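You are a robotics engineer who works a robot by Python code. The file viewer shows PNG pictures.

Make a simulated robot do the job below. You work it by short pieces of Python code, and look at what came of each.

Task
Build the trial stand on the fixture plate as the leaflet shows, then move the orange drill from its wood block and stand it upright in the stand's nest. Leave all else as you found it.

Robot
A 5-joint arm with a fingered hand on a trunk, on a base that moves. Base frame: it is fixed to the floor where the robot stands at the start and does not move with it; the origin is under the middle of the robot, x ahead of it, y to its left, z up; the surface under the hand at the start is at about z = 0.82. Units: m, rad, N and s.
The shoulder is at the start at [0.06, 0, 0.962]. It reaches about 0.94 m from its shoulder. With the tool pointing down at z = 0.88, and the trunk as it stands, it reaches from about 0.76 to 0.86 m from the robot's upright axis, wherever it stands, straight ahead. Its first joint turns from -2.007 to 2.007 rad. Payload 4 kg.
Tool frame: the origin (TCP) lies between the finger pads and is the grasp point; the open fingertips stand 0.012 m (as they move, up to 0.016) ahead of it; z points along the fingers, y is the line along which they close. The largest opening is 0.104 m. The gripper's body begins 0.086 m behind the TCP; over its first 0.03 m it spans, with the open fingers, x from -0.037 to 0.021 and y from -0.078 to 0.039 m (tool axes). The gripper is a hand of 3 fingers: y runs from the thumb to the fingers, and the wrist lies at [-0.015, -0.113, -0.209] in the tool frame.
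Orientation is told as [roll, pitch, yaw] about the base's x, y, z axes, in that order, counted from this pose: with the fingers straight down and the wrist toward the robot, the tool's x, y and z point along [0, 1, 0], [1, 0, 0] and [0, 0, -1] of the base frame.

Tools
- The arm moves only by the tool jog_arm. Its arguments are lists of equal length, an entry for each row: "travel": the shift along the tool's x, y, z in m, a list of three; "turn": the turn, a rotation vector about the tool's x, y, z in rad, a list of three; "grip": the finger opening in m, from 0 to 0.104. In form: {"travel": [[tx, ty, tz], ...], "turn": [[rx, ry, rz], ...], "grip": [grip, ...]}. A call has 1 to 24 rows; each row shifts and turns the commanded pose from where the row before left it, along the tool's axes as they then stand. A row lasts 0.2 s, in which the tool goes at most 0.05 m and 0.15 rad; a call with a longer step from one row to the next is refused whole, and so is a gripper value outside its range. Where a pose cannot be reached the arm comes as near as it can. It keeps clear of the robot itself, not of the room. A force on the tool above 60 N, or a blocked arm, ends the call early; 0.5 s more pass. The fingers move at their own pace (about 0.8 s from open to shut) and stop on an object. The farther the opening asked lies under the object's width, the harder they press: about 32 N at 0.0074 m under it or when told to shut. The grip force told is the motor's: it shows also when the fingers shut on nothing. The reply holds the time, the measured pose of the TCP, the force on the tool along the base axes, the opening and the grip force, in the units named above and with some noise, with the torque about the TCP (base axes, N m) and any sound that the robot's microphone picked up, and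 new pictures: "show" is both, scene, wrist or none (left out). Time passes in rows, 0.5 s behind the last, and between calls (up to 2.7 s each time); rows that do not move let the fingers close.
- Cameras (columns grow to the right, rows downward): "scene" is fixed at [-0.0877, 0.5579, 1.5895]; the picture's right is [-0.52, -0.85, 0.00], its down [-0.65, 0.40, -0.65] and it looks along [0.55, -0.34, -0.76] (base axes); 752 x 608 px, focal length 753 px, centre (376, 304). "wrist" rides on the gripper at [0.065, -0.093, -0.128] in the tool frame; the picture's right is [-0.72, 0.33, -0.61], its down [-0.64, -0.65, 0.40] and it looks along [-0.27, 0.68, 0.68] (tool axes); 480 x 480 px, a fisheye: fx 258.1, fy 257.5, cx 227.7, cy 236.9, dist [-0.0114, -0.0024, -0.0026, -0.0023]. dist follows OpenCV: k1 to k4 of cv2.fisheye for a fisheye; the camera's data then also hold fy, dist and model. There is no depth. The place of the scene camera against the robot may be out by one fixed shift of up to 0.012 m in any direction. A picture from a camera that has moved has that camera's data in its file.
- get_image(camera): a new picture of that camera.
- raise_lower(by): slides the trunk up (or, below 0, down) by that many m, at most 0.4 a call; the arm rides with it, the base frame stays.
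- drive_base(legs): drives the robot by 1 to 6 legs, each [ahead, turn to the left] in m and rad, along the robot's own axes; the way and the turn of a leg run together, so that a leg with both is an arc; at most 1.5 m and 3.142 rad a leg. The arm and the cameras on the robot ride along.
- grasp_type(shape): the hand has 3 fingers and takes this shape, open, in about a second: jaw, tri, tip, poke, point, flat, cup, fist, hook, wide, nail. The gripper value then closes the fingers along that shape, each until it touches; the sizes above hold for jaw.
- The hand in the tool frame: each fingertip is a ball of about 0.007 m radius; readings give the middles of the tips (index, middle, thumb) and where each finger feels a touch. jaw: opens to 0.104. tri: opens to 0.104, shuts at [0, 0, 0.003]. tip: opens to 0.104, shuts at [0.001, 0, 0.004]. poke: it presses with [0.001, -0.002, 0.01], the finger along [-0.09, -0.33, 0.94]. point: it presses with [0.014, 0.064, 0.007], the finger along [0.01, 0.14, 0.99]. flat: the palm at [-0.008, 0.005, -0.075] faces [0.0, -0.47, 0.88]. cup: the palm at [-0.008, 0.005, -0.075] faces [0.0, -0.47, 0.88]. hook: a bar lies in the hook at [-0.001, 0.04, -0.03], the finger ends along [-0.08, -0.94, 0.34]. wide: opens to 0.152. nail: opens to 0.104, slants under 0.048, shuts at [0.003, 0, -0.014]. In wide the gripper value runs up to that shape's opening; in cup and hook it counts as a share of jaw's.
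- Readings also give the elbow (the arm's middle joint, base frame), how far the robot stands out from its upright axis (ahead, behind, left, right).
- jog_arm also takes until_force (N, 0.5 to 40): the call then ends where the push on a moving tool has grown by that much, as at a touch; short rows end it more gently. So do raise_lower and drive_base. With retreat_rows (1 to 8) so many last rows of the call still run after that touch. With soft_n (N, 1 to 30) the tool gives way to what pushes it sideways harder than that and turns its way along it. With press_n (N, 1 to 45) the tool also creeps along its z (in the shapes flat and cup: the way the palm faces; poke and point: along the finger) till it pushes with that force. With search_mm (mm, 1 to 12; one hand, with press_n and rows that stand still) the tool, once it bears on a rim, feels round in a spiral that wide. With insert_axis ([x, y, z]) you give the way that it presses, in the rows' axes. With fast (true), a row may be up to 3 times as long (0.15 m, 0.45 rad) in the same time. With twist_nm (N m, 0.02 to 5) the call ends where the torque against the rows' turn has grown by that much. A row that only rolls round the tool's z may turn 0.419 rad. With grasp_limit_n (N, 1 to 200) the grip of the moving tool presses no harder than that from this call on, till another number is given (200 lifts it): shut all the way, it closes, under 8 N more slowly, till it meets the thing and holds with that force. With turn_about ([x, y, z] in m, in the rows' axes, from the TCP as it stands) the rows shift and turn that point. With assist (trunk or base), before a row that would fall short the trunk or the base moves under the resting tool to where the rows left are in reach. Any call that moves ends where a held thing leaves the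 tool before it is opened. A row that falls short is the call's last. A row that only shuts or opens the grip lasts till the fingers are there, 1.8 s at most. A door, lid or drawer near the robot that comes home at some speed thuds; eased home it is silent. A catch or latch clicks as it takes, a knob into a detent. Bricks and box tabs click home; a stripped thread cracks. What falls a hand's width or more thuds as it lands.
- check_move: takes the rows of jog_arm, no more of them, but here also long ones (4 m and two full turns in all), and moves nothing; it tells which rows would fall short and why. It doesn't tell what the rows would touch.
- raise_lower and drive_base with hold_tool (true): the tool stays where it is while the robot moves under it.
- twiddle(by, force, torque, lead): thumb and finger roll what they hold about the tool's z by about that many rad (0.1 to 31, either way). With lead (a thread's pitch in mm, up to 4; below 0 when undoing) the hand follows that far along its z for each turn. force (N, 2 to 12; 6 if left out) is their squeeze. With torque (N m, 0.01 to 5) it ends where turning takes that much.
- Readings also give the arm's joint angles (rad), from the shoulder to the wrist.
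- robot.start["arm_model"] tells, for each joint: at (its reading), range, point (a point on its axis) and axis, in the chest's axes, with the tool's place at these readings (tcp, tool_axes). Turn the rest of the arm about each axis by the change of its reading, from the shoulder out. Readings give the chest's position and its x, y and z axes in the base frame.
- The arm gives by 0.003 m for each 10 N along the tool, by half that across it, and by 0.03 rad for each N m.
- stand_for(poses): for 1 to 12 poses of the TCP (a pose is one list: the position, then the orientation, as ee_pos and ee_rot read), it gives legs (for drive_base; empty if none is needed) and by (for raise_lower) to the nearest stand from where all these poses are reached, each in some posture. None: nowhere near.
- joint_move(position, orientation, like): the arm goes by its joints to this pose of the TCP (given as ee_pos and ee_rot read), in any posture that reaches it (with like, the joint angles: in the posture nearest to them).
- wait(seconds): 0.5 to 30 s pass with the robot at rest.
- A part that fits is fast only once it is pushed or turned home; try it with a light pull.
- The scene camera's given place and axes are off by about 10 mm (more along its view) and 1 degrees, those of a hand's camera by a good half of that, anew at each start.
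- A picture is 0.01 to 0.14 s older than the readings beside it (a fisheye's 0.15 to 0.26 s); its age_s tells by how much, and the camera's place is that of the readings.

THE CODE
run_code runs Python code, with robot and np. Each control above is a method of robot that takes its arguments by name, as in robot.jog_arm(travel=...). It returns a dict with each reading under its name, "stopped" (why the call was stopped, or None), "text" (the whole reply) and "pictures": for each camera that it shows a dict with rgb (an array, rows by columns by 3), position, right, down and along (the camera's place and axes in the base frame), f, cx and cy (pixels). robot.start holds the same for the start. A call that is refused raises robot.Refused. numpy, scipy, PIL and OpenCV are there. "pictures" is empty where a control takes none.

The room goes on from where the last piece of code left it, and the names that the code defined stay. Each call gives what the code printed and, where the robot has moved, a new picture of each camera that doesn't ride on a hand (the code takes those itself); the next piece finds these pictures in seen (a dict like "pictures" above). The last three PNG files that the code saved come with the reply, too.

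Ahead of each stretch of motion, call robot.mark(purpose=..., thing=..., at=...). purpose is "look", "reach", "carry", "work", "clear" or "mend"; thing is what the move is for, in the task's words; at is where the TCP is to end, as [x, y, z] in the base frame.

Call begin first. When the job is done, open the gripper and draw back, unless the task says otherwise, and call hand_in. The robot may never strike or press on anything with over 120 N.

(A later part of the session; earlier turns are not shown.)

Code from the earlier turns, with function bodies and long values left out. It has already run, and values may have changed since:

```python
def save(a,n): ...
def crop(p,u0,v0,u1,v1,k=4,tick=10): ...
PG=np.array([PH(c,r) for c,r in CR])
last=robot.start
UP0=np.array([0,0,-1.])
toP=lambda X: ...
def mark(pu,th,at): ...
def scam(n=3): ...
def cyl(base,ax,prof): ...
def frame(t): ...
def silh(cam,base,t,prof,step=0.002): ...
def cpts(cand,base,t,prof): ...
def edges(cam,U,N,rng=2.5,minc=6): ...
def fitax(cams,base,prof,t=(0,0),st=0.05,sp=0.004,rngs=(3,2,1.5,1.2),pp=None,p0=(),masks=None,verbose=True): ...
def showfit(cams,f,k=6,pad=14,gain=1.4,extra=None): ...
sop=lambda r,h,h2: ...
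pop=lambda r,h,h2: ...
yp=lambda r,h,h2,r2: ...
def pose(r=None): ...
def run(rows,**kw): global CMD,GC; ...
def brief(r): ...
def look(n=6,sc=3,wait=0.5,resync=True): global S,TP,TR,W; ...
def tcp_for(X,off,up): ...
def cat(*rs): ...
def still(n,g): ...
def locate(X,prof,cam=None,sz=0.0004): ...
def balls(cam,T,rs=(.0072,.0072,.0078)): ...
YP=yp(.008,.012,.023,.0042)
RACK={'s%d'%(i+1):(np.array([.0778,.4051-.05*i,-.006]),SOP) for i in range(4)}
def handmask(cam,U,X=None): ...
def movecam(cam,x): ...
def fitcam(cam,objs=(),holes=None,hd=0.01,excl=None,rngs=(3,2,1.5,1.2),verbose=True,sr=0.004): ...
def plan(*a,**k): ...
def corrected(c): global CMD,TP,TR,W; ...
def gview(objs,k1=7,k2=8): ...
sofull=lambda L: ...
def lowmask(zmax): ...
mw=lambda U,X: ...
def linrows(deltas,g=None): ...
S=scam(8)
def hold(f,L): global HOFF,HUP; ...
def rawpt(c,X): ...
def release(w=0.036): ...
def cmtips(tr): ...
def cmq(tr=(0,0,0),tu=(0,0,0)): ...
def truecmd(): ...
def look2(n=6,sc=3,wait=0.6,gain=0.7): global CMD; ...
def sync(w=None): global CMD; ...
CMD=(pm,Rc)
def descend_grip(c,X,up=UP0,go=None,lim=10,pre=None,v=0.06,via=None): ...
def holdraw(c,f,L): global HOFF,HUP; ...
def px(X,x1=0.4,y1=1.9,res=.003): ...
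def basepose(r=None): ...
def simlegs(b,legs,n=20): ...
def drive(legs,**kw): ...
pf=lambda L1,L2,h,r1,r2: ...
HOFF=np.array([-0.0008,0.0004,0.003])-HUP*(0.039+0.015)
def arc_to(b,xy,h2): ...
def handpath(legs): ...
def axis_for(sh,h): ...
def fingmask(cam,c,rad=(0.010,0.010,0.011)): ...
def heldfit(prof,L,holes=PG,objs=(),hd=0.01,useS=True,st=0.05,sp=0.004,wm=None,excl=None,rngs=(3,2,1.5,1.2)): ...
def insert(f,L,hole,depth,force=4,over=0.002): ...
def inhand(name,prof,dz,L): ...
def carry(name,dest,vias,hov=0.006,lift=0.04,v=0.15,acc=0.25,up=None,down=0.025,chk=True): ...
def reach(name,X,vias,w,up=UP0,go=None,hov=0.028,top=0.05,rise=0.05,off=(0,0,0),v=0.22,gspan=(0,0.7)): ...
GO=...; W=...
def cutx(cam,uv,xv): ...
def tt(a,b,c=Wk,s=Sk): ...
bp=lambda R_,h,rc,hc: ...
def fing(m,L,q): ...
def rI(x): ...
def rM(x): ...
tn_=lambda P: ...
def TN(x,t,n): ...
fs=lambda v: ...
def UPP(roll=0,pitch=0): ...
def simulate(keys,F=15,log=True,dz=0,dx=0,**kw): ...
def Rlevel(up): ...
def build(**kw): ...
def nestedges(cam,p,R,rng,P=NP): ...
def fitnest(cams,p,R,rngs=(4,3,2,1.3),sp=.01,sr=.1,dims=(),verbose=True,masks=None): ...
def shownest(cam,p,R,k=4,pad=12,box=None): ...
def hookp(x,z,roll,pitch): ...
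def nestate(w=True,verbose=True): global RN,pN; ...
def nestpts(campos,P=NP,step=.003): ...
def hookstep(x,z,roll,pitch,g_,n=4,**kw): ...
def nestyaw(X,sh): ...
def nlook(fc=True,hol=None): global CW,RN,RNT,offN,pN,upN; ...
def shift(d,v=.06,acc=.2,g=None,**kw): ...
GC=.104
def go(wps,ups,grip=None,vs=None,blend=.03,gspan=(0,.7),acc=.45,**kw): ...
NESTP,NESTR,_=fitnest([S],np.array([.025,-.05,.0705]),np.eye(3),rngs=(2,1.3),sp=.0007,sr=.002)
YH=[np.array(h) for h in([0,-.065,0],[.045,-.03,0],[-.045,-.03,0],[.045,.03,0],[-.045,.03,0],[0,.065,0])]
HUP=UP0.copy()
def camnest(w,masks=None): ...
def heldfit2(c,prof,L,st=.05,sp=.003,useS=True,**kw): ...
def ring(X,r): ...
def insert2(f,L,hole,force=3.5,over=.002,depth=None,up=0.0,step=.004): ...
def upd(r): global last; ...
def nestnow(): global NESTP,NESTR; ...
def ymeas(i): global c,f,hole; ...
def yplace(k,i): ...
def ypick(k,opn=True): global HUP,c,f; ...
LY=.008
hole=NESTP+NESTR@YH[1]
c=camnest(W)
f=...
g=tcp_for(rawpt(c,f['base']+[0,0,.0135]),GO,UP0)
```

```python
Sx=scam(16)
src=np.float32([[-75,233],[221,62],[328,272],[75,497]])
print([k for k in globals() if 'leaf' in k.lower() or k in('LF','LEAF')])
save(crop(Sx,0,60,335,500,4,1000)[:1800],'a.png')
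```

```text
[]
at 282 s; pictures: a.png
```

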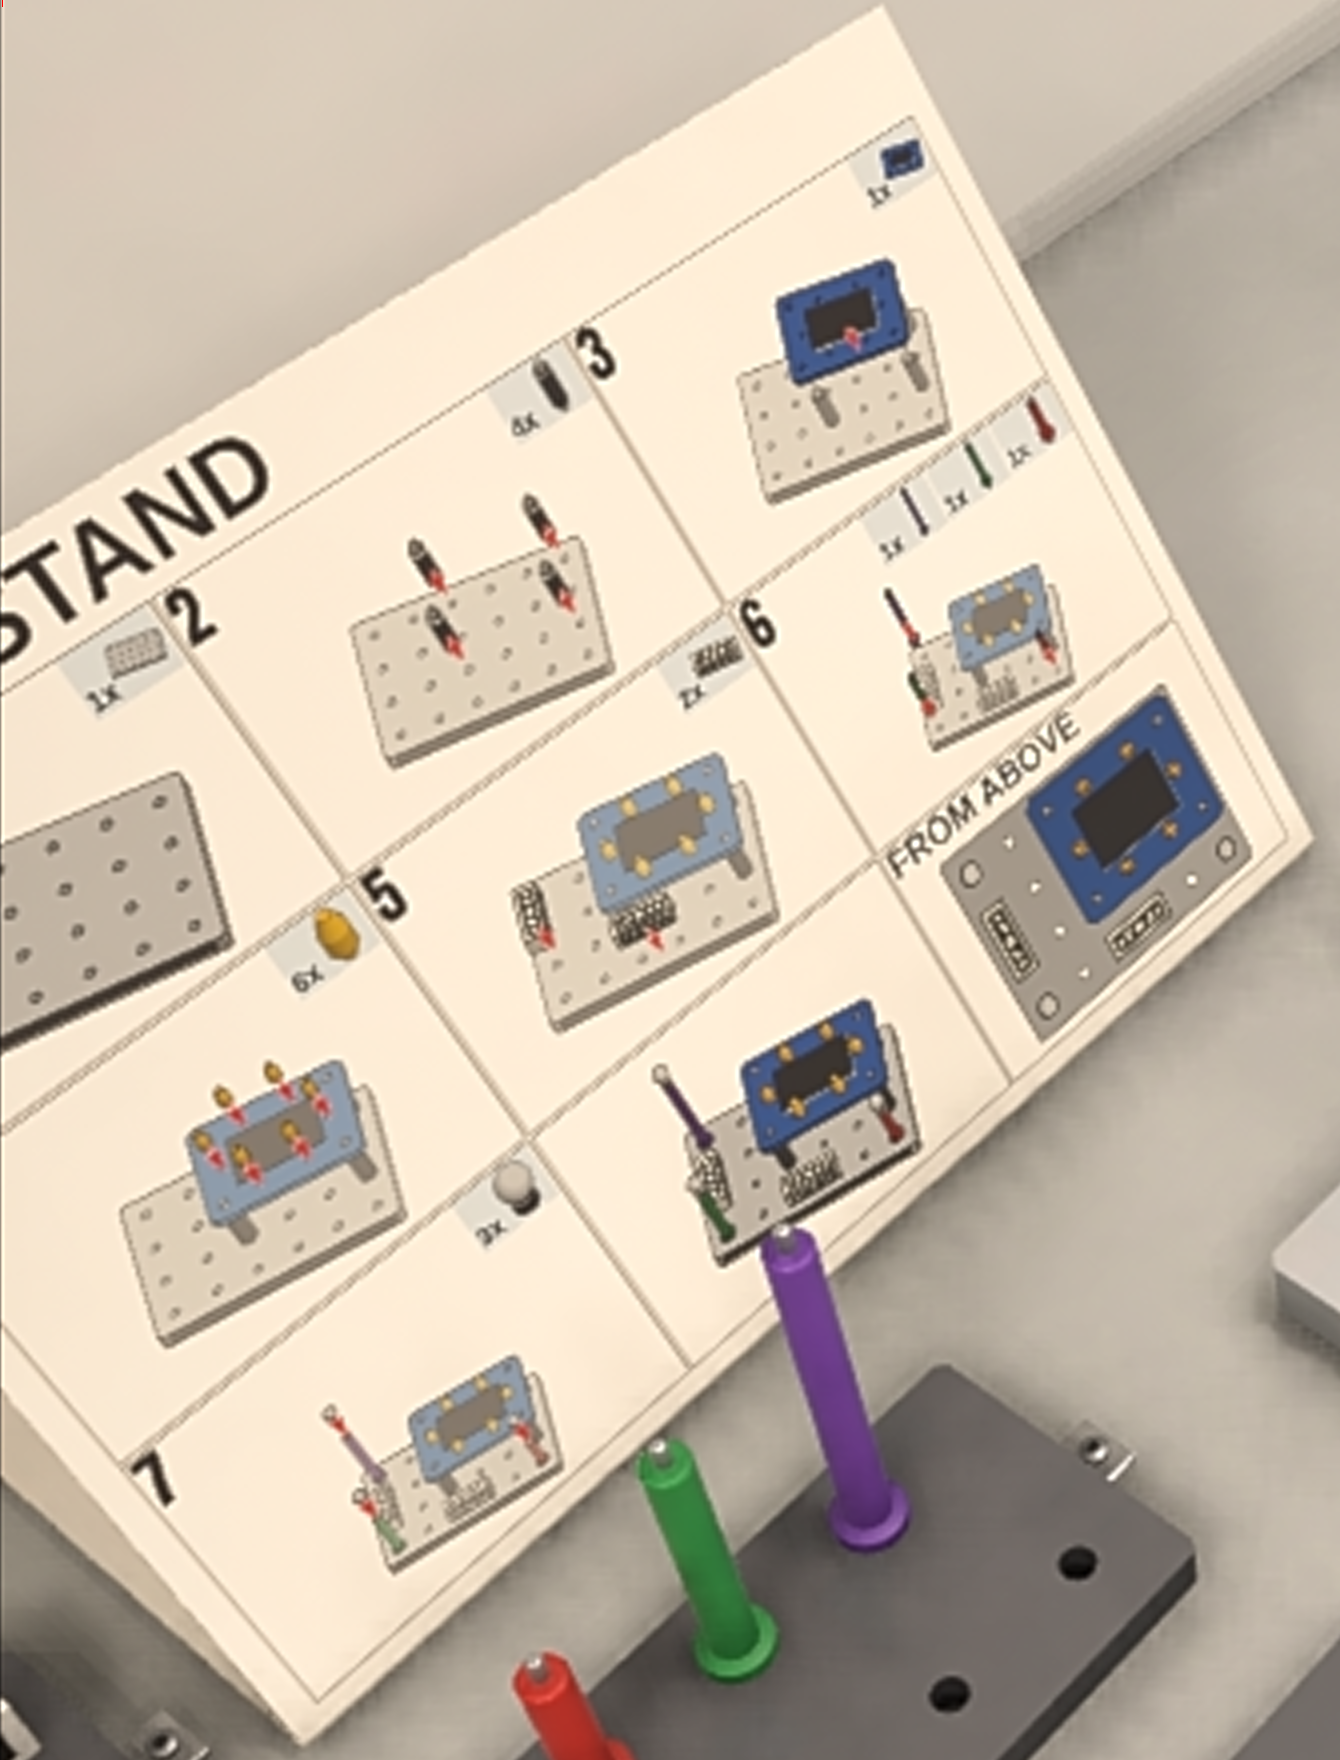

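```python
GH=np.array([0,0,.0108]);HO=np.array([.0002,.0003,.0008])
def ypick(k,opn=True):
    global c,f,HUP
    if opn:mark('clear','yellow pin',CMD[0]+[0,0,.05]);run(still(1,.03))
    reach('yellow pin',RACK[k][0]+GH,[[-.005,.12,.14]],.036,rise=.05,top=.055,v=.235,hov=.026)
    look2(5,3);c=fitcam(W,list(RACK.values()),PG)
    f=fitax([c,S],RACK[k][0],YP,masks=[lambda U,X:handmask(c,U),fingmask(S,c)],st=.005)
    assert np.linalg.norm(f['base']-RACK[k][0])<.0015
    descend_grip(c,RACK[k][0]+GH,lim=10,pre=.026)
    look2(5,3,wait=.6);print(last['grip_force'],last['fingertips'],last['touch'])
    f=inhand(k,YP,0,LY)
    assert last['touch'][0] and last['touch'][2] and abs(f['t']).max()<.1 and np.linalg.norm(f['base']-RACK[k][0])<.003
    HUP=UP0.copy()
def ymeas(i):
    global c,f,hole
    look2(6,5,wait=.55);nestnow();hole=NESTP+NESTR@YH[i]+HO;c=camnest(W);f=heldfit2(c,YP,LY,st=.02,sp=.0015);print('base-hole',f['base']-hole)
def presshome(name,F=11,n=7):
    if 'snap' in last['text']:return True
    mark('work',name,CMD[0]-[0,0,.001]);r=run(linrows([[0,0,-.0017]]*n),until_force=F);return 'snap' in r['text']
def yplace(k,i,car=True):
    if car:
        del RACK[k];h=NESTP+NESTR@YH[i]+HO
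        carry('yellow pin',h,[[-.005,.11,.135]]+([[h[0],h[1]+.02,.135]] if YH[i][1]<0 else []),hov=.004,v=.2,acc=.35,down=.03)
    ymeas(i)
    assert abs(f['base']-hole-[0,0,.011]).max()<.005 and abs(f['t']).max()<.08
    ok=insert2(f,LY,hole,force=3,step=.003)
    if not ok:
        ymeas(i);assert abs(f['base']-hole)[:2].max()<.004
        ok=insert2(f,LY,hole,up=.0007,force=3,step=.003)
    if ok:print('SNAP',presshome('yellow pin'))
    return ok
ypick('y3');print(yplace('y3',2))
look(3,3,wait=0,resync=False);save(crop(S,370,170,570,350,5,20),'a.png')
```

```text
t 282.9 P [ 0.0694 -0.0791  0.0841] up [-0.    -0.004 -1.   ] F [ 0.3 -0.3 -0.5] w 0.029 0.0 stop None
   | mean force: [0.95, -0.26, 1.27]
t 286.6 P [-0.0102  0.3143  0.028 ] up [-0.     0.001 -1.   ] F [-0.2 -0.2  0. ] w 0.0347 0.0 stop None
servo resid (tool) mm [-1.1  0.5  0.6] rad [-0.001 -0.    -0.001]
camfit d [ 0.0007 -0.0003  0.0021] rot [ 0.001   0.0002 -0.0007] n 191 6 med 0.54 sd [0.0001 0.0001 0.0001]
fit [-0.0103  0.3151 -0.0097] tilt [-0.003 -0.001] bias [-0.03  0.04] [] n [35, 53] med px 0.10 sd [0.0002 0.0001 0.0003 0.0066 0.0048]
t 288.1 P [-0.012   0.3156  0.0035] up [ 0.001 -0.    -1.   ] F [-0.6 -0.2  0. ] w 0.0347 0.0 stop None
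t 289.6 P [-0.0121  0.3157  0.0035] up [ 0.001 -0.001 -1.   ] F [-1.  -0.2  0.5] w 0.0121 9.7 stop None
   | mean force: [-0.28, -0.15, 0.14]
   | touch: [[-0.0014, 0.0084, 0.0039], -, [-0.0014, -0.0066, 0.0031]]
[[0.0008, 0.013, 0.0039], [-0.0088, -0.0036, -0.0497], [0.0006, -0.0119, 0.0046]]
servo resid (tool) mm [ 0.5 -0.3 -0.2] rad [ 0.     0.001 -0.   ]
5.0 [[0.0006, 0.014, 0.0049], [-0.009, -0.0027, -0.0534], [0.0002, -0.0133, 0.0038]] [[0.0004, 0.0088, 0.0039], None, [-0.0006, -0.0076, 0.0029]]
fit [-0.0094  0.3144 -0.0107] tilt [0.007 0.011] bias [-0.01  0.22] [] n [12, 23] med px 0.09 sd [0.0003 0.0001 0.0008 0.0192 0.0184]
grip pt in tool [-0.001   0.0015  0.003 ] [ 0.003  0.012 -1.   ]
t 294.3 P [-0.0197 -0.0787  0.0989] up [-0.002  0.002 -1.   ] F [0.7 0.6 1.4] w 0.0135 4.1 stop None
   | touch: [[-0.0011, 0.0088, 0.0033], -, [-0.0012, -0.0069, 0.003]]
servo resid (tool) mm [-0.   1.2 -1.1] rad [-0.003 -0.003 -0.002]
nest [ 0.0257 -0.0494  0.0694] deg [-0.15  0.16  0.1 ] n [296] med px 0.17 sd mm [0.11 0.05 0.2 ] deg [0.1  0.1  0.05] {} [0.13]
fit [-0.0189 -0.0813  0.0835] tilt [ 0.002 -0.004] bias [ 0.04 -0.1 ] [] n [11, 21] med px 0.11 sd [0.0003 0.0003 0.0005 0.0148 0.0157]
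tip [-0.0189 -0.0812  0.0755] grip pt in tool [-0.0014  0.0014  0.003 ] [-0.007  0.005 -1.   ] base in tool [-0.0014  0.0013  0.015 ]
base-hole [ 0.0007 -0.0015  0.0133]
t 296.4 P [-0.0202 -0.079   0.0855] up [-0.     0.004 -1.   ] F [-0.7  0.6  0.7] w 0.0135 4.6 stop None
   | touch: [[-0.001, 0.0093, 0.0041], -, [-0.0011, -0.0072, 0.003]]
tip now at [-0.0001 -0.0014 -0.0079] wanted depth -0.008
   ** t 298.2 ['heard: snap']
t 298.2 P [-0.0197 -0.0779  0.0812] up [ 0.     0.011 -1.   ] F [-0.7  0.9  2.8] w 0.0129 10.2 stop stopped in row 6: the force on the tool changed by as much as was asked; the commanded pose now lies on the row's line, as far along as the tool got
   | touch: [[0.0, 0.0081, 0.0044], -, [-0.0008, -0.007, 0.003]]
   | heard: snap
   | stopped in row 6: the force on the tool changed by as much as was asked; the commanded pose now lies on the row's line, as far along as the tool got
SNAP True
True
at 298 s; pictures: scene, a.png
```

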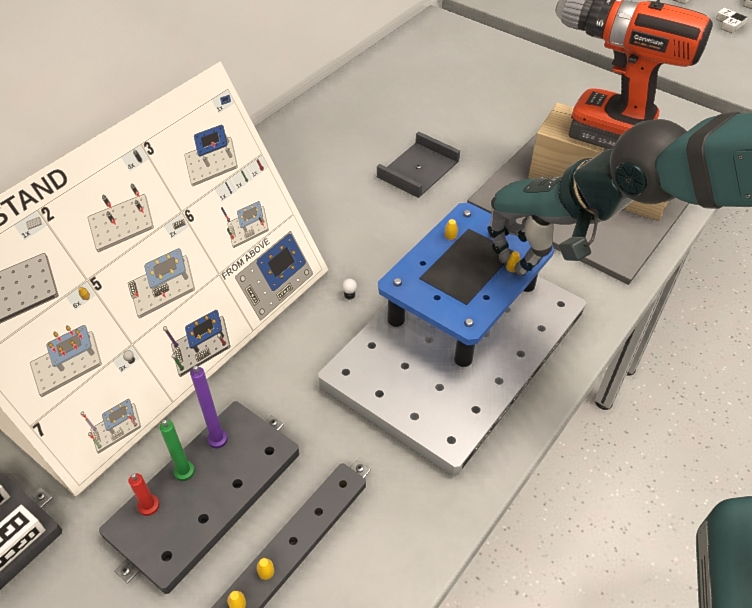

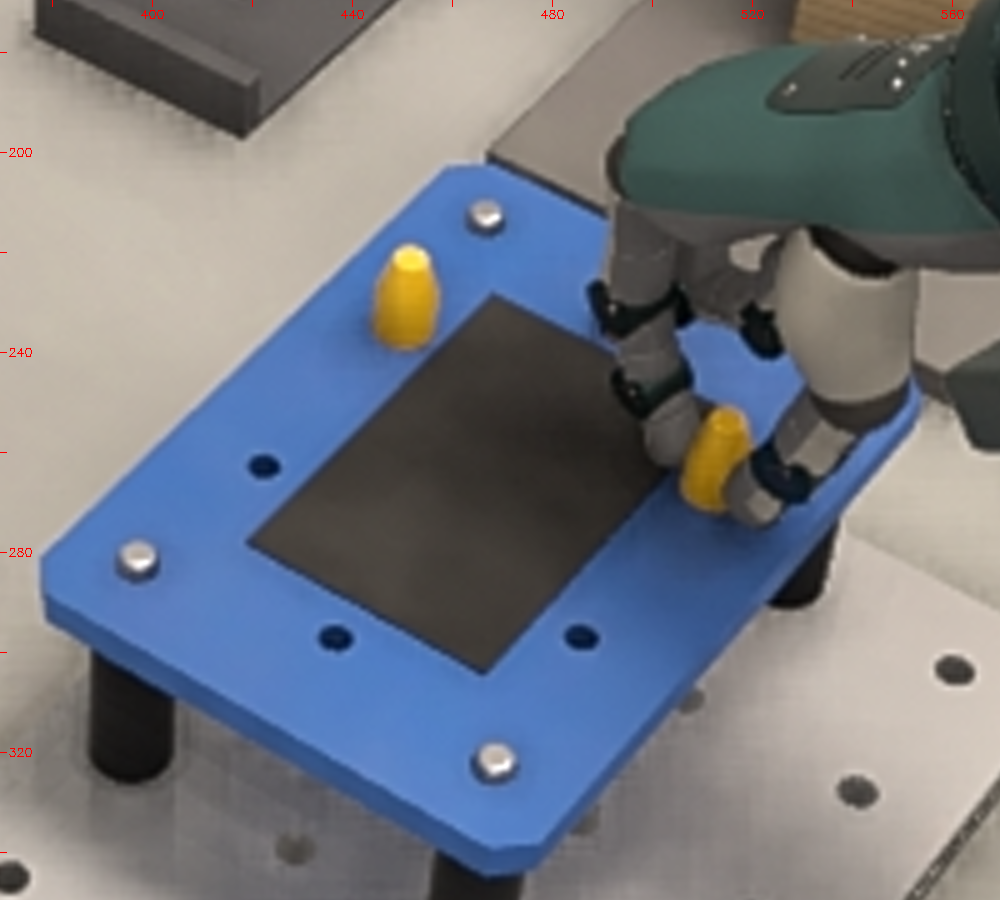

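```python
ypick('y4');print(yplace('y4',3))
look(3,3,wait=0,resync=False);save(crop(S,370,170,570,350,5,20),'a.png')
```

```text
t 299.5 P [-0.0203 -0.0774  0.083 ] up [-0.001  0.001 -1.   ] F [-0.6 -1.   2.9] w 0.0351 0.0 stop None
   | mean force: [-0.4, -0.13, 2.26]
   | touch: [[0.0032, 0.0274, 0.0117], -, -]
t 303.1 P [-0.0099  0.3555  0.0284] up [-0.001 -0.002 -1.   ] F [ 0.7 -0.3  0.7] w 0.0365 0.1 stop None
servo resid (tool) mm [-0.2  1.1  0.8] rad [ 0.002 -0.001 -0.004]
camfit d [ 0.0005 -0.0008  0.0018] rot [0.0006 0.0035 0.0004] n 94 3 med 0.47 sd [0.0002 0.0001 0.0002]
fit [-0.0103  0.3551 -0.0095] tilt [-0.003 -0.001] bias [-0.11  0.08] [] n [35, 52] med px 0.09 sd [0.0002 0.0001 0.0004 0.0075 0.0044]
t 304.7 P [-0.0114  0.3558  0.0043] up [ 0.    -0.001 -1.   ] F [-0.1 -1.1  0.2] w 0.0365 0.0 stop None
t 306.8 P [-0.0112  0.356   0.0043] up [ 0. -0. -1.] F [ 0.2  0.  -0.3] w 0.0111 10.0 stop None
   | mean force: [0.23, 0.04, 0.06]
   | touch: [[0.001, 0.0064, 0.0039], -, [0.0015, -0.01, 0.0029]]
[[0.0008, 0.0109, 0.0041], [-0.0082, -0.0022, -0.0516], [0.0005, -0.0144, 0.0037]]
servo resid (tool) mm [ 0.5  0.7 -0.8] rad [ 0.     0.    -0.003]
9.8 [[0.0008, 0.0109, 0.0041], [-0.0085, -0.0032, -0.0575], [0.0005, -0.0144, 0.0037]] [[0.0, 0.0053, 0.0047], None, [0.0012, -0.0093, 0.0033]]
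fit [-0.0112  0.3549 -0.0084] tilt [-0.034  0.006] bias [-0.02  0.22] [] n [10, 25] med px 0.06 sd [0.0003 0.0001 0.0008 0.0148 0.0131]
grip pt in tool [ 0.0016 -0.002   0.0031] [ 0.024 -0.026 -0.999]
t 311.5 P [ 0.0715 -0.0214  0.0945] up [-0.003 -0.002 -1.   ] F [-0.4  0.8  0.5] w 0.011 9.6 stop None
   | touch: [[0.0003, 0.0061, 0.0036], -, [0.0004, -0.0101, 0.003]]
servo resid (tool) mm [ 0.3 -0.2 -0.1] rad [ 0.002 -0.003 -0.005]
nest [ 0.025  -0.0499  0.0698] deg [0.11 0.24 0.11] n [328] med px 0.15 sd mm [0.03 0.04 0.09] deg [0.05 0.09 0.03] {} [0.12]
fit [ 0.0709 -0.0205  0.0778] tilt [-0.002  0.006] bias [ 0.   -0.17] [] n [12, 18] med px 0.14 sd [0.0004 0.0003 0.0005 0.0167 0.0135]
tip [ 0.0709 -0.0205  0.0698] grip pt in tool [ 0.0011 -0.0008  0.003 ] [-0.001 -0.002 -1.   ] base in tool [ 0.0011 -0.0008  0.0163]
base-hole [ 0.0004 -0.0008  0.0079]
t 313.6 P [ 0.0715 -0.0212  0.0843] up [-0.002 -0.001 -1.   ] F [-1.   1.   1.4] w 0.0094 9.8 stop None
   | touch: [[-0.0001, 0.0056, 0.0044], -, [0.0008, -0.009, 0.0032]]
tip now at [ 0.0006 -0.0006 -0.0105] wanted depth -0.008
   ** t 315.4 ['heard: snap']
t 315.4 P [ 0.0715 -0.0207  0.0849] up [-0.003  0.008 -1.   ] F [-1.   0.8  3.6] w 0.0108 10.1 stop stopped in row 7: the force on the tool changed by as much as was asked; the commanded pose now lies on the row's line, as far along as the tool got
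   | touch: [[-0.0001, 0.006, 0.0048], -, [0.0012, -0.0095, 0.0028]]
   | heard: snap
   | stopped in row 7: the force on the tool changed by as much as was asked; the commanded pose now lies on the row's line, as far along as the tool got
SNAP True
True
at 315 s; pictures: scene, a.png
```

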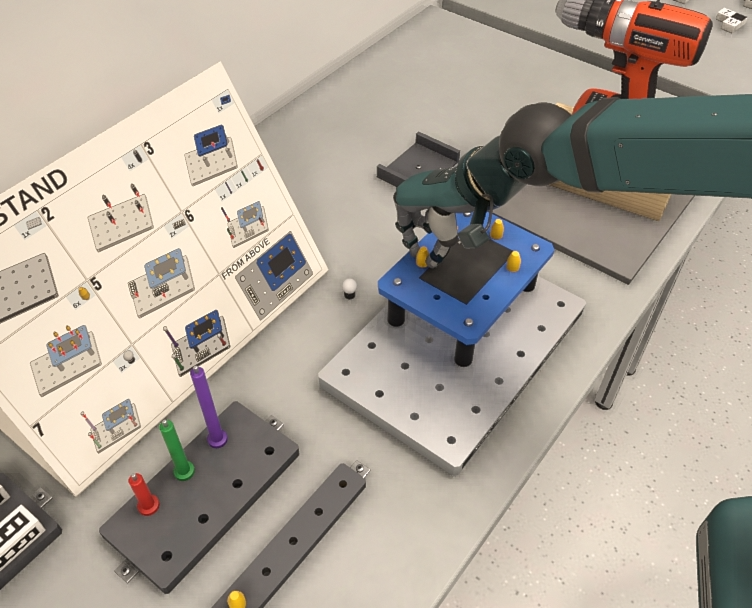

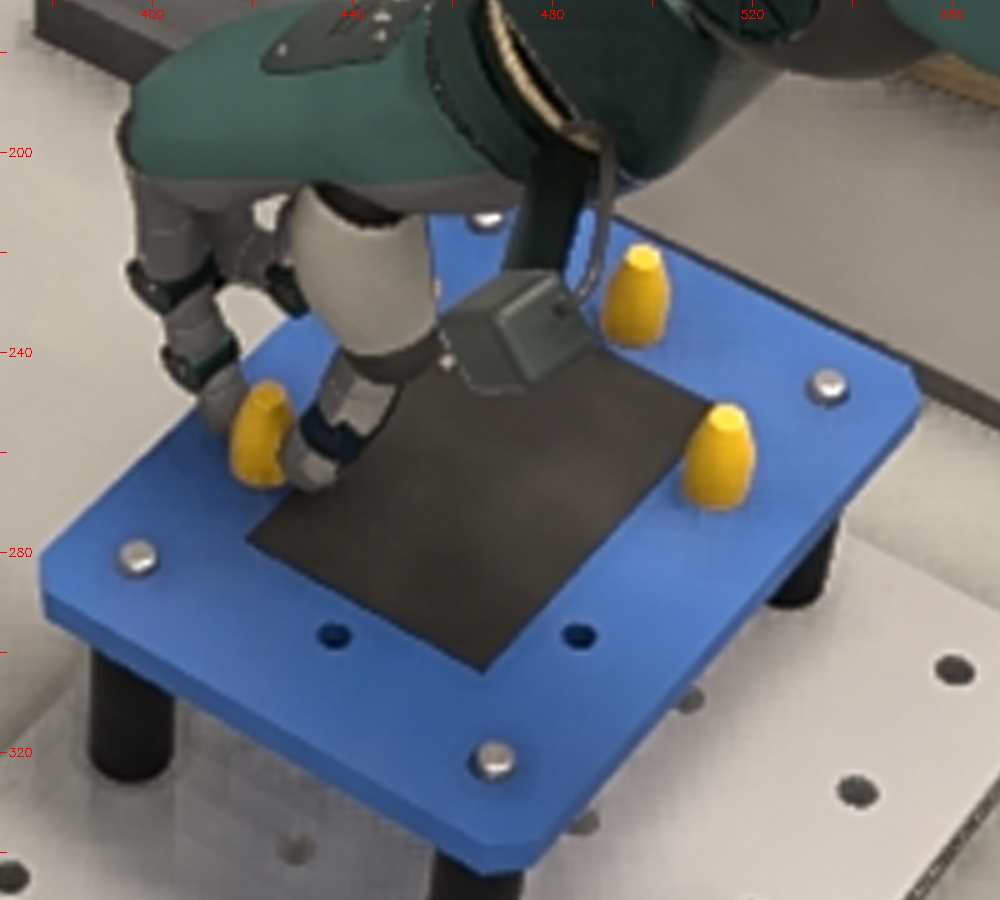

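```python
def inhandz(name,prof,L,st=.02):
    c=fitcam(W,[v for k,v in RACK.items() if k!=name],PG,verbose=False)
    f=fitax([c,S],RACK[name][0],prof,st=st,sp=np.array([.001,.001,.0003]),masks=[lambda U,X:handmask(c,U),fingmask(S,c)])
    holdraw(c,f,L);print('HOFF',HOFF,HUP.round(3));f['cams']=[c,S];return f
def ypick(k,opn=True):
    global c,f,HUP
    if opn:mark('clear','yellow pin',CMD[0]+[0,0,.05]);run(still(1,.03))
    reach('yellow pin',RACK[k][0]+GH,[[-.005,.12,.14]],.036,rise=.05,top=.055,v=.235,hov=.026)
    look2(5,3);c=fitcam(W,list(RACK.values()),PG)
    f=fitax([c,S],RACK[k][0],YP,masks=[lambda U,X:handmask(c,U),fingmask(S,c)],st=.005,sp=np.array([.002,.002,.0003]))
    assert np.linalg.norm(f['base']-RACK[k][0])<.0015
    descend_grip(c,f['base']+GH,lim=10,pre=.026)
    look2(5,3,wait=.6);print(last['grip_force'],last['fingertips'],last['touch'])
    f=inhandz(k,YP,LY)
    assert last['touch'][0] and last['touch'][2] and abs(f['t']).max()<.1 and np.linalg.norm(f['base']-RACK[k][0])<.003
    HUP=UP0.copy()
ypick('y5');print(yplace('y5',4))
look(3,3,wait=0,resync=False);save(crop(S,370,170,570,350,5,20),'a.png')
```

```text
t 316.8 P [ 0.0713 -0.0205  0.0841] up [-0.004  0.005 -1.   ] F [-0.2 -0.2  0.5] w 0.0366 0.0 stop None
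   | mean force: [-0.05, 0.27, 1.63]
   | touch: [-, -, [0.0043, -0.0315, 0.0118]]
t 321.0 P [-0.0105  0.3952  0.0316] up [-0.001 -0.001 -1.   ] F [ 0.1  0.4 -0.6] w 0.0347 0.0 stop None
servo resid (tool) mm [-0.3  1.3 -0.3] rad [ 0.001  0.001 -0.002]
camfit d [ 0.0019 -0.0009  0.002 ] rot [-0.0101  0.0397  0.001 ] n 96 1 med 0.55 sd [0.0003 0.0002 0.0006]
fit [-0.0102  0.395  -0.0097] tilt [-0.002  0.004] bias [-0.01  0.06] [] n [34, 38] med px 0.09 sd [0.0001 0.0001 0.0002 0.0053 0.0071]
t 322.5 P [-0.0125  0.3941  0.0022] up [-0.001 -0.    -1.   ] F [ 0.2 -0.6 -0.6] w 0.0347 0.1 stop None
t 324.2 P [-0.0122  0.3942  0.002 ] up [-0.001 -0.    -1.   ] F [ 1.3 -0.   0.9] w 0.0117 10.3 stop None
   | mean force: [0.0, -0.07, 0.18]
   | touch: [[0.0, 0.0088, 0.0033], -, [0.0011, -0.0079, 0.0026]]
[[0.0016, 0.0121, 0.0042], [-0.0091, -0.0038, -0.0488], [-0.0002, -0.0127, 0.0032]]
servo resid (tool) mm [-0.5 -0.7  0.5] rad [-0.001 -0.001 -0.   ]
9.7 [[0.0016, 0.0121, 0.0042], [-0.0088, -0.0045, -0.0538], [-0.0002, -0.0127, 0.0032]] [[-0.0001, 0.0089, 0.0039], None, [0.0012, -0.0081, 0.0027]]
fit [-0.0104  0.395  -0.0097] tilt [0.002 0.008] bias [0.01 0.24] [] n [10, 12] med px 0.08 sd [0.0003 0.0002 0.0003 0.0155 0.0132]
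HOFF [0.0003 0.0003 0.0224] [ 0.008  0.008 -1.   ]
t 328.8 P [-0.0182 -0.0199  0.098 ] up [ 0.001  0.008 -1.   ] F [-0.1 -1.  -1. ] w 0.0121 9.9 stop None
   | touch: [[0.0006, 0.0078, 0.0047], -, [0.0006, -0.0083, 0.0022]]
servo resid (tool) mm [-0.1  2.3 -1.1] rad [-0.006 -0.    -0.003]
nest [ 0.0263 -0.0492  0.0696] deg [0.4  0.06 0.03] n [227] med px 0.17 sd mm [0.14 0.06 0.18] deg [0.12 0.13 0.06] {} [0.1]
fit [-0.0182 -0.0202  0.0833] tilt [ 0.014 -0.028] bias [0.04 0.02] [] n [11, 18] med px 0.13 sd [0.0005 0.0004 0.0005 0.0279 0.0199]
tip [-0.0183 -0.02    0.0753] grip pt in tool [0.0001 0.0005 0.003 ] [-0.033  0.021 -0.999] base in tool [0.0005 0.0002 0.0141]
base-hole [ 0.0009 -0.0005  0.0129]
t 330.9 P [-0.0184 -0.0198  0.0841] up [-0.001  0.005 -1.   ] F [-0.6 -0.5  1.9] w 0.0116 9.8 stop None
   | touch: [[-0.0004, 0.0069, 0.0043], -, [0.0008, -0.0075, 0.0033]]
tip now at [ 0.0003 -0.0001 -0.0087] wanted depth -0.008
   ** t 332.6 ['heard: snap']
t 332.6 P [-0.0191 -0.0195  0.0817] up [-0.001  0.012 -1.   ] F [-1.1 -1.4  2.7] w 0.0124 9.7 stop stopped in row 6: the force on the tool changed by as much as was asked; the commanded pose now lies on the row's line, as far along as the tool got
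   | touch: [[0.0, 0.0069, 0.0027], -, [0.0008, -0.0079, 0.0029]]
   | heard: snap
   | stopped in row 6: the force on the tool changed by as much as was asked; the commanded pose now lies on the row's line, as far along as the tool got
SNAP True
True
at 333 s; pictures: scene, a.png
```

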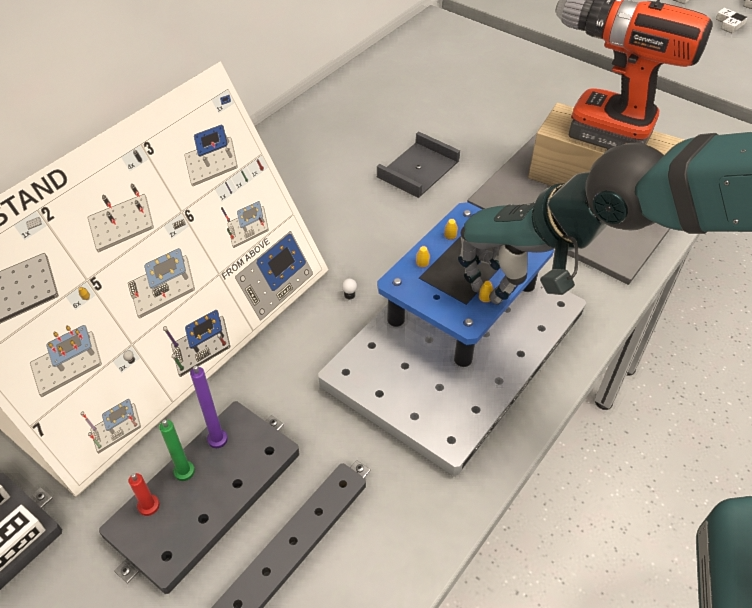

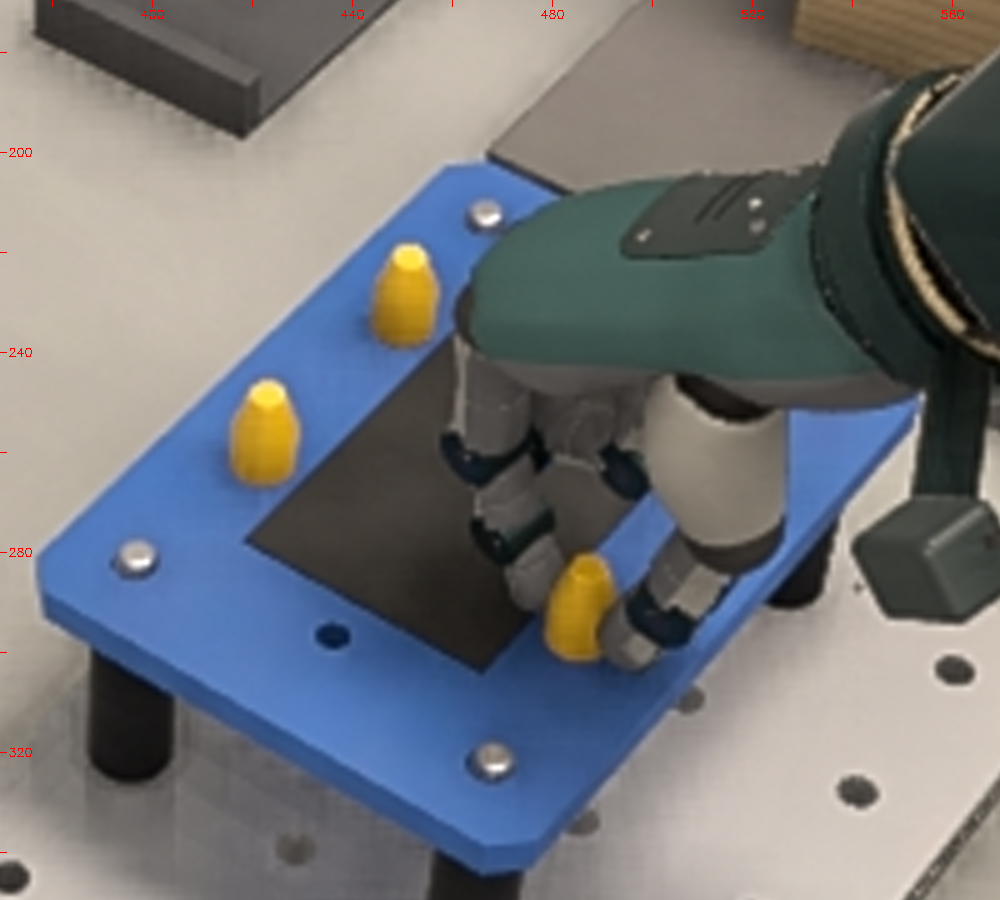

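```python
k='y6'
mark('clear','yellow pin',CMD[0]+[0,0,.05]);run(still(1,.03))
reach('yellow pin',RACK[k][0]+GH,[[-.005,.12,.14]],.036,rise=.05,top=.055,v=.235,hov=.026)
look2(8,3);c=fitcam(W,list(RACK.values()));Wy6=c
f=fitax([c],RACK[k][0],YP,masks=[lambda U,X:handmask(c,U)],st=.005,sp=np.array([.002,.002,.0003]))
print(W['TP'],c['TP'])
save(crop(W,0,0,480,480,3,40),'a.png')
```

```text
t 334.1 P [-0.0198 -0.0202  0.0826] up [ 0.001  0.002 -1.   ] F [ 0.  -0.5  2.8] w 0.0337 0.0 stop None
   | mean force: [-0.69, -0.51, 2.49]
   | touch: [[0.0032, 0.0268, 0.0121], -, -]
Traceback (most recent call last):
  File "code139", line 3, in <module>
    reach('yellow pin',RACK[k][0]+GH,[[-.005,.12,.14]],.036,rise=.05,top=.055,v=.235,hov=.026)
    ~~~~~^^^^^^^^^^^^^^^^^^^^^^^^^^^^^^^^^^^^^^^^^^^^^^^^^^^^^^^^^^^^^^^^^^^^^^^^^^^^^^^^^^^^^
  File "code76", line 7, in reach
    if 'every row' not in t: raise Exception(t)
                             ^^^^^^^^^^^^^^^^^^
Exception: would fall short: row 16 (row 16: the arm would meet the robot's body; short by 0.01 m and 0.0 rad; the last pose is in reach with the trunk moved by 0.05 m; with assist the robot looks for a place from which the rows are in reach)
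at 334 s; pictures: scene
```

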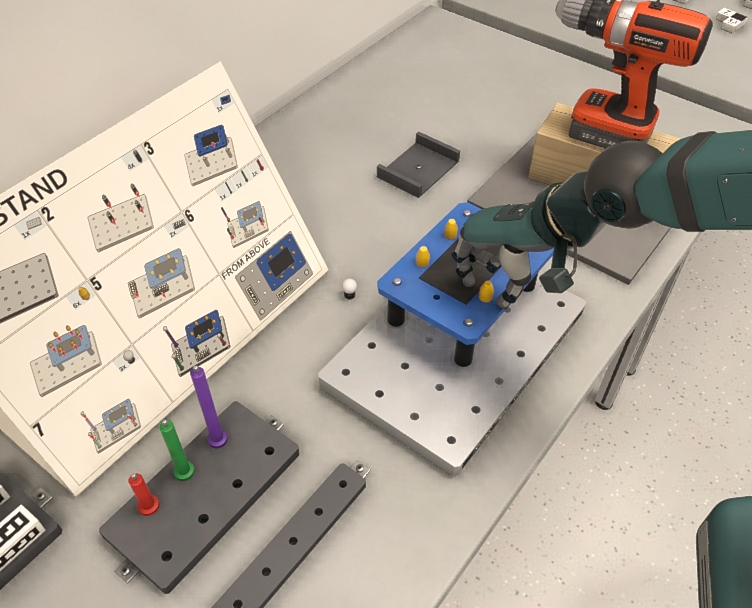

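```python
g=tcp_for(RACK[k][0]+GH,GO,UP0);mark('reach','yellow pin',g)
go([CMD[0]+[0,0,.06]],UP0,GC,[.13])
drive([[0,np.radians(40)]])
g=tcp_for(RACK[k][0]+GH,GO,UP0)
go([g+[0,0,.06],g+[0,0,.026]],UP0,.036,[.22,.07],blend=.02)
look2(8,3);c=fitcam(W,list(RACK.values()));Wy6=c
f=fitax([c],RACK[k][0],YP,masks=[lambda U,X:handmask(c,U)],st=.005,sp=np.array([.002,.002,.0003]))
print(W['TP'],c['TP'])
save(crop(W,0,0,480,480,3,40),'a.png')
```

```text
t 335.3 P [-0.0193 -0.0174  0.1409] up [ 0.001  0.    -1.   ] F [-0.1  0.5  0.8] w 0.0305 0.0 stop None
t 337.6 P [-0.1037  0.3487  0.1411] up [ 0.001 -0.002 -1.   ] F [ 0.8  0.1 -0.2] w 0.0305 0.0 stop None
base [-0.5678  0.0513] -25.5 shoulder [-0.5136  0.0255  0.1168]
t 339.3 P [-0.0082  0.434   0.0311] up [ 0.  0. -1.] F [-0.5 -0.2  0.6] w 0.0351 0.1 stop None
servo resid (tool) mm [-1.6  1.7 -0.9] rad [-0.001  0.     0.002]
camfit d [ 0.0008 -0.0003  0.0005] rot [-0.0006 -0.0026 -0.0009] n 125 0 med 0.28 sd [0.0005 0.0002 0.0009]
fit [-0.0102  0.4349 -0.0097] tilt [-0.002  0.001] bias [-0.14] [] n [35] med px 0.10 sd [0.0002 0.0001 0.0003 0.0067 0.0051]
[-0.0083  0.4338  0.0314] [-0.0075  0.4335  0.0319]
at 340 s; pictures: scene, a.png
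```

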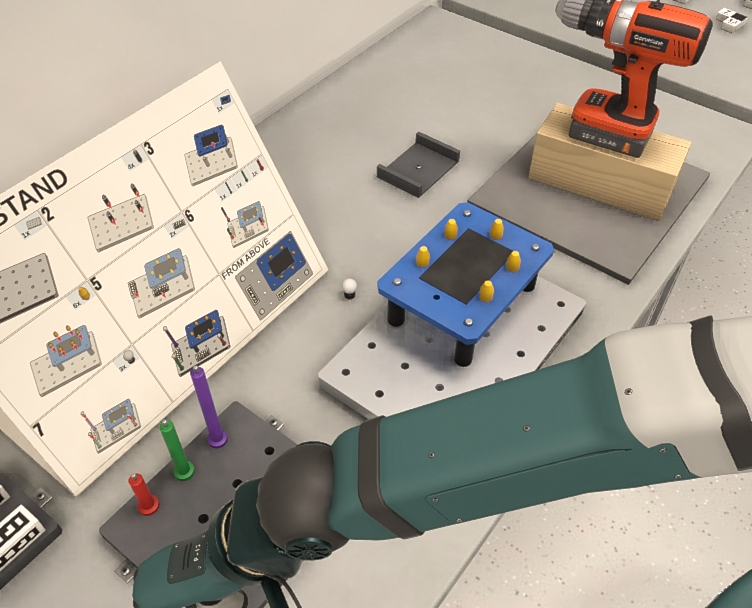

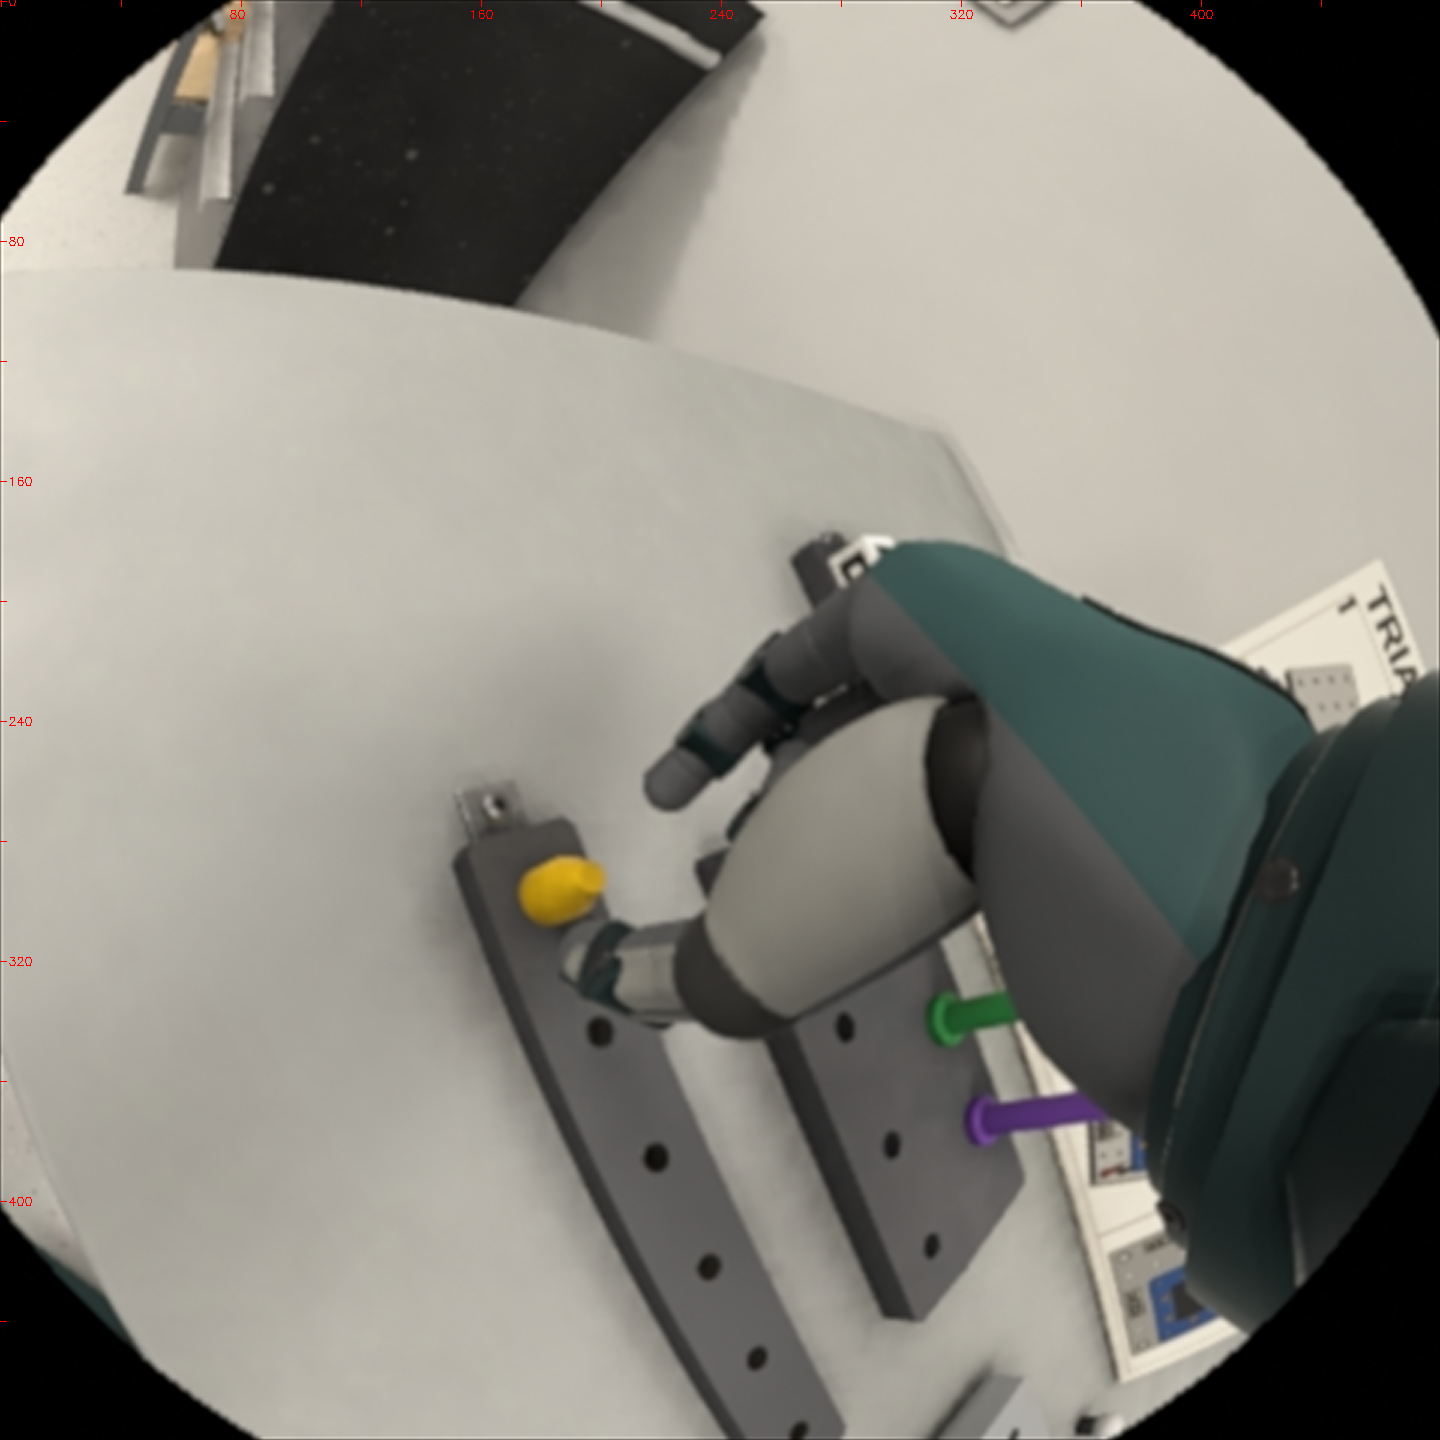

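```python
YRH=np.array([[-.0102,.235+.04*j,-.0097] for j in range(5)])
c=fitcam(W,list(RACK.values()),YRH,hd=.008);print(c['TP'])
f=fitax([c],RACK[k][0],YP,masks=[lambda U,X:handmask(c,U)],st=.005,sp=np.array([.002,.002,.0003]))
assert np.linalg.norm(f['base']-RACK[k][0])<.0015 and abs(c['corr'][3:]).max()<.01
descend_grip(c,f['base']+GH,lim=10,pre=.026)
look2(5,3,wait=.6);print(last['grip_force'],last['fingertips'],last['touch'])
c=fitcam(W,[v for kk,v in RACK.items() if kk!=k],YRH,hd=.008)
f=fitax([c],RACK[k][0],YP,st=.02,sp=np.array([.001,.001,.0003]),masks=[lambda U,X:handmask(c,U)]);holdraw(c,f,LY);print(HOFF,HUP)
assert last['touch'][0] and last['touch'][2] and abs(f['t']).max()<.1 and abs(HOFF-[0,0,.0225]).max()<.003
HUP=UP0.copy()
print(yplace('y6',5))
look(3,3,wait=0,resync=False);save(crop(S,370,170,570,350,5,20),'a.png')
```

```text
camfit d [ 0.0007 -0.0003  0.0009] rot [-0.0013 -0.0008 -0.001 ] n 124 4 med 0.31 sd [0.0003 0.0001 0.0004]
[-0.0076  0.4336  0.0322]
fit [-0.0102  0.435  -0.0097] tilt [-0.001  0.002] bias [-0.15] [] n [35] med px 0.11 sd [0.0002 0.0001 0.0003 0.0055 0.006 ]
t 340.9 P [-0.0119  0.4361  0.0039] up [ 0.003  0.002 -1.   ] F [ 0.6 -0.  -0.4] w 0.0351 0.0 stop None
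t 343.0 P [-0.0119  0.4361  0.004 ] up [ 0.003  0.002 -1.   ] F [ 0.1  1.4 -0.5] w 0.0119 10.1 stop None
   | mean force: [0.05, -0.08, -0.06]
   | touch: [[-0.0002, 0.008, 0.0043], -, [0.0009, -0.0087, 0.0033]]
[[0.0003, 0.0119, 0.0038], [-0.0083, -0.0039, -0.0508], [-0.0003, -0.0129, 0.0033]]
servo resid (tool) mm [ 0.4  0.9 -0.5] rad [-0.002  0.004  0.003]
10.0 [[0.0003, 0.0119, 0.0038], [-0.0081, -0.0027, -0.0559], [-0.0003, -0.0129, 0.0033]] [[-0.0005, 0.008, 0.0035], None, [0.0016, -0.0088, 0.0032]]
camfit d [ 0.0022 -0.001   0.0011] rot [-0.0031  0.0333 -0.0023] n 48 4 med 0.36 sd [0.0003 0.0001 0.0005]
fit [-0.009   0.4352 -0.0096] tilt [ 0.008 -0.006] bias [0.02] [] n [9] med px 0.12 sd [0.0006 0.0002 0.0003 0.0238 0.0167]
[-0.0008  0.0012  0.0228] [ 0.0107 -0.0239 -0.9997]
t 347.6 P [0.0242 0.0151 0.0964] up [ 0.001 -0.003 -1.   ] F [-0.7  0.2  0.6] w 0.0119 10.1 stop None
   | touch: [[-0.0006, 0.0078, 0.0038], -, [0.0009, -0.0079, 0.0032]]
servo resid (tool) mm [-0.1  0.  -1.2] rad [ 0.002 -0.    -0.   ]
nest [ 0.0258 -0.0496  0.0693] deg [ 0.24  0.17 -0.07] n [227] med px 0.16 sd mm [0.07 0.1  0.17] deg [0.08 0.12 0.05] {} [0.07]
fit [0.0244 0.0145 0.0826] tilt [ 0.011 -0.026] bias [0.   0.03] [] n [10, 19] med px 0.11 sd [0.0003 0.0003 0.0005 0.0235 0.0168]
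tip [0.0243 0.0147 0.0746] grip pt in tool [-0.0006 -0.      0.003 ] [-0.03   0.011 -0.999] base in tool [-0.0003 -0.0001  0.0139]
base-hole [-0.0019 -0.0008  0.0125]
   ** t 350.2 ['heard: snap']
t 350.2 P [0.026  0.0169 0.083 ] up [ 0.    -0.004 -1.   ] F [-0.7 -0.1 -1.5] w 0.012 10.0 stop stopped in row 6: the force on the tool changed by as much as was asked; the commanded pose now lies on the row's line, as far along as the tool got
   | touch: [[-0.0002, 0.007, 0.0044], -, [0.0008, -0.0079, 0.0024]]
   | heard: snap
   | stopped in row 6: the force on the tool changed by as much as was asked; the commanded pose now lies on the row's line, as far along as the tool got
tip now at [-0.0003  0.0012 -0.0093] wanted depth -0.008
SNAP True
True
at 350 s; pictures: scene, a.png
```

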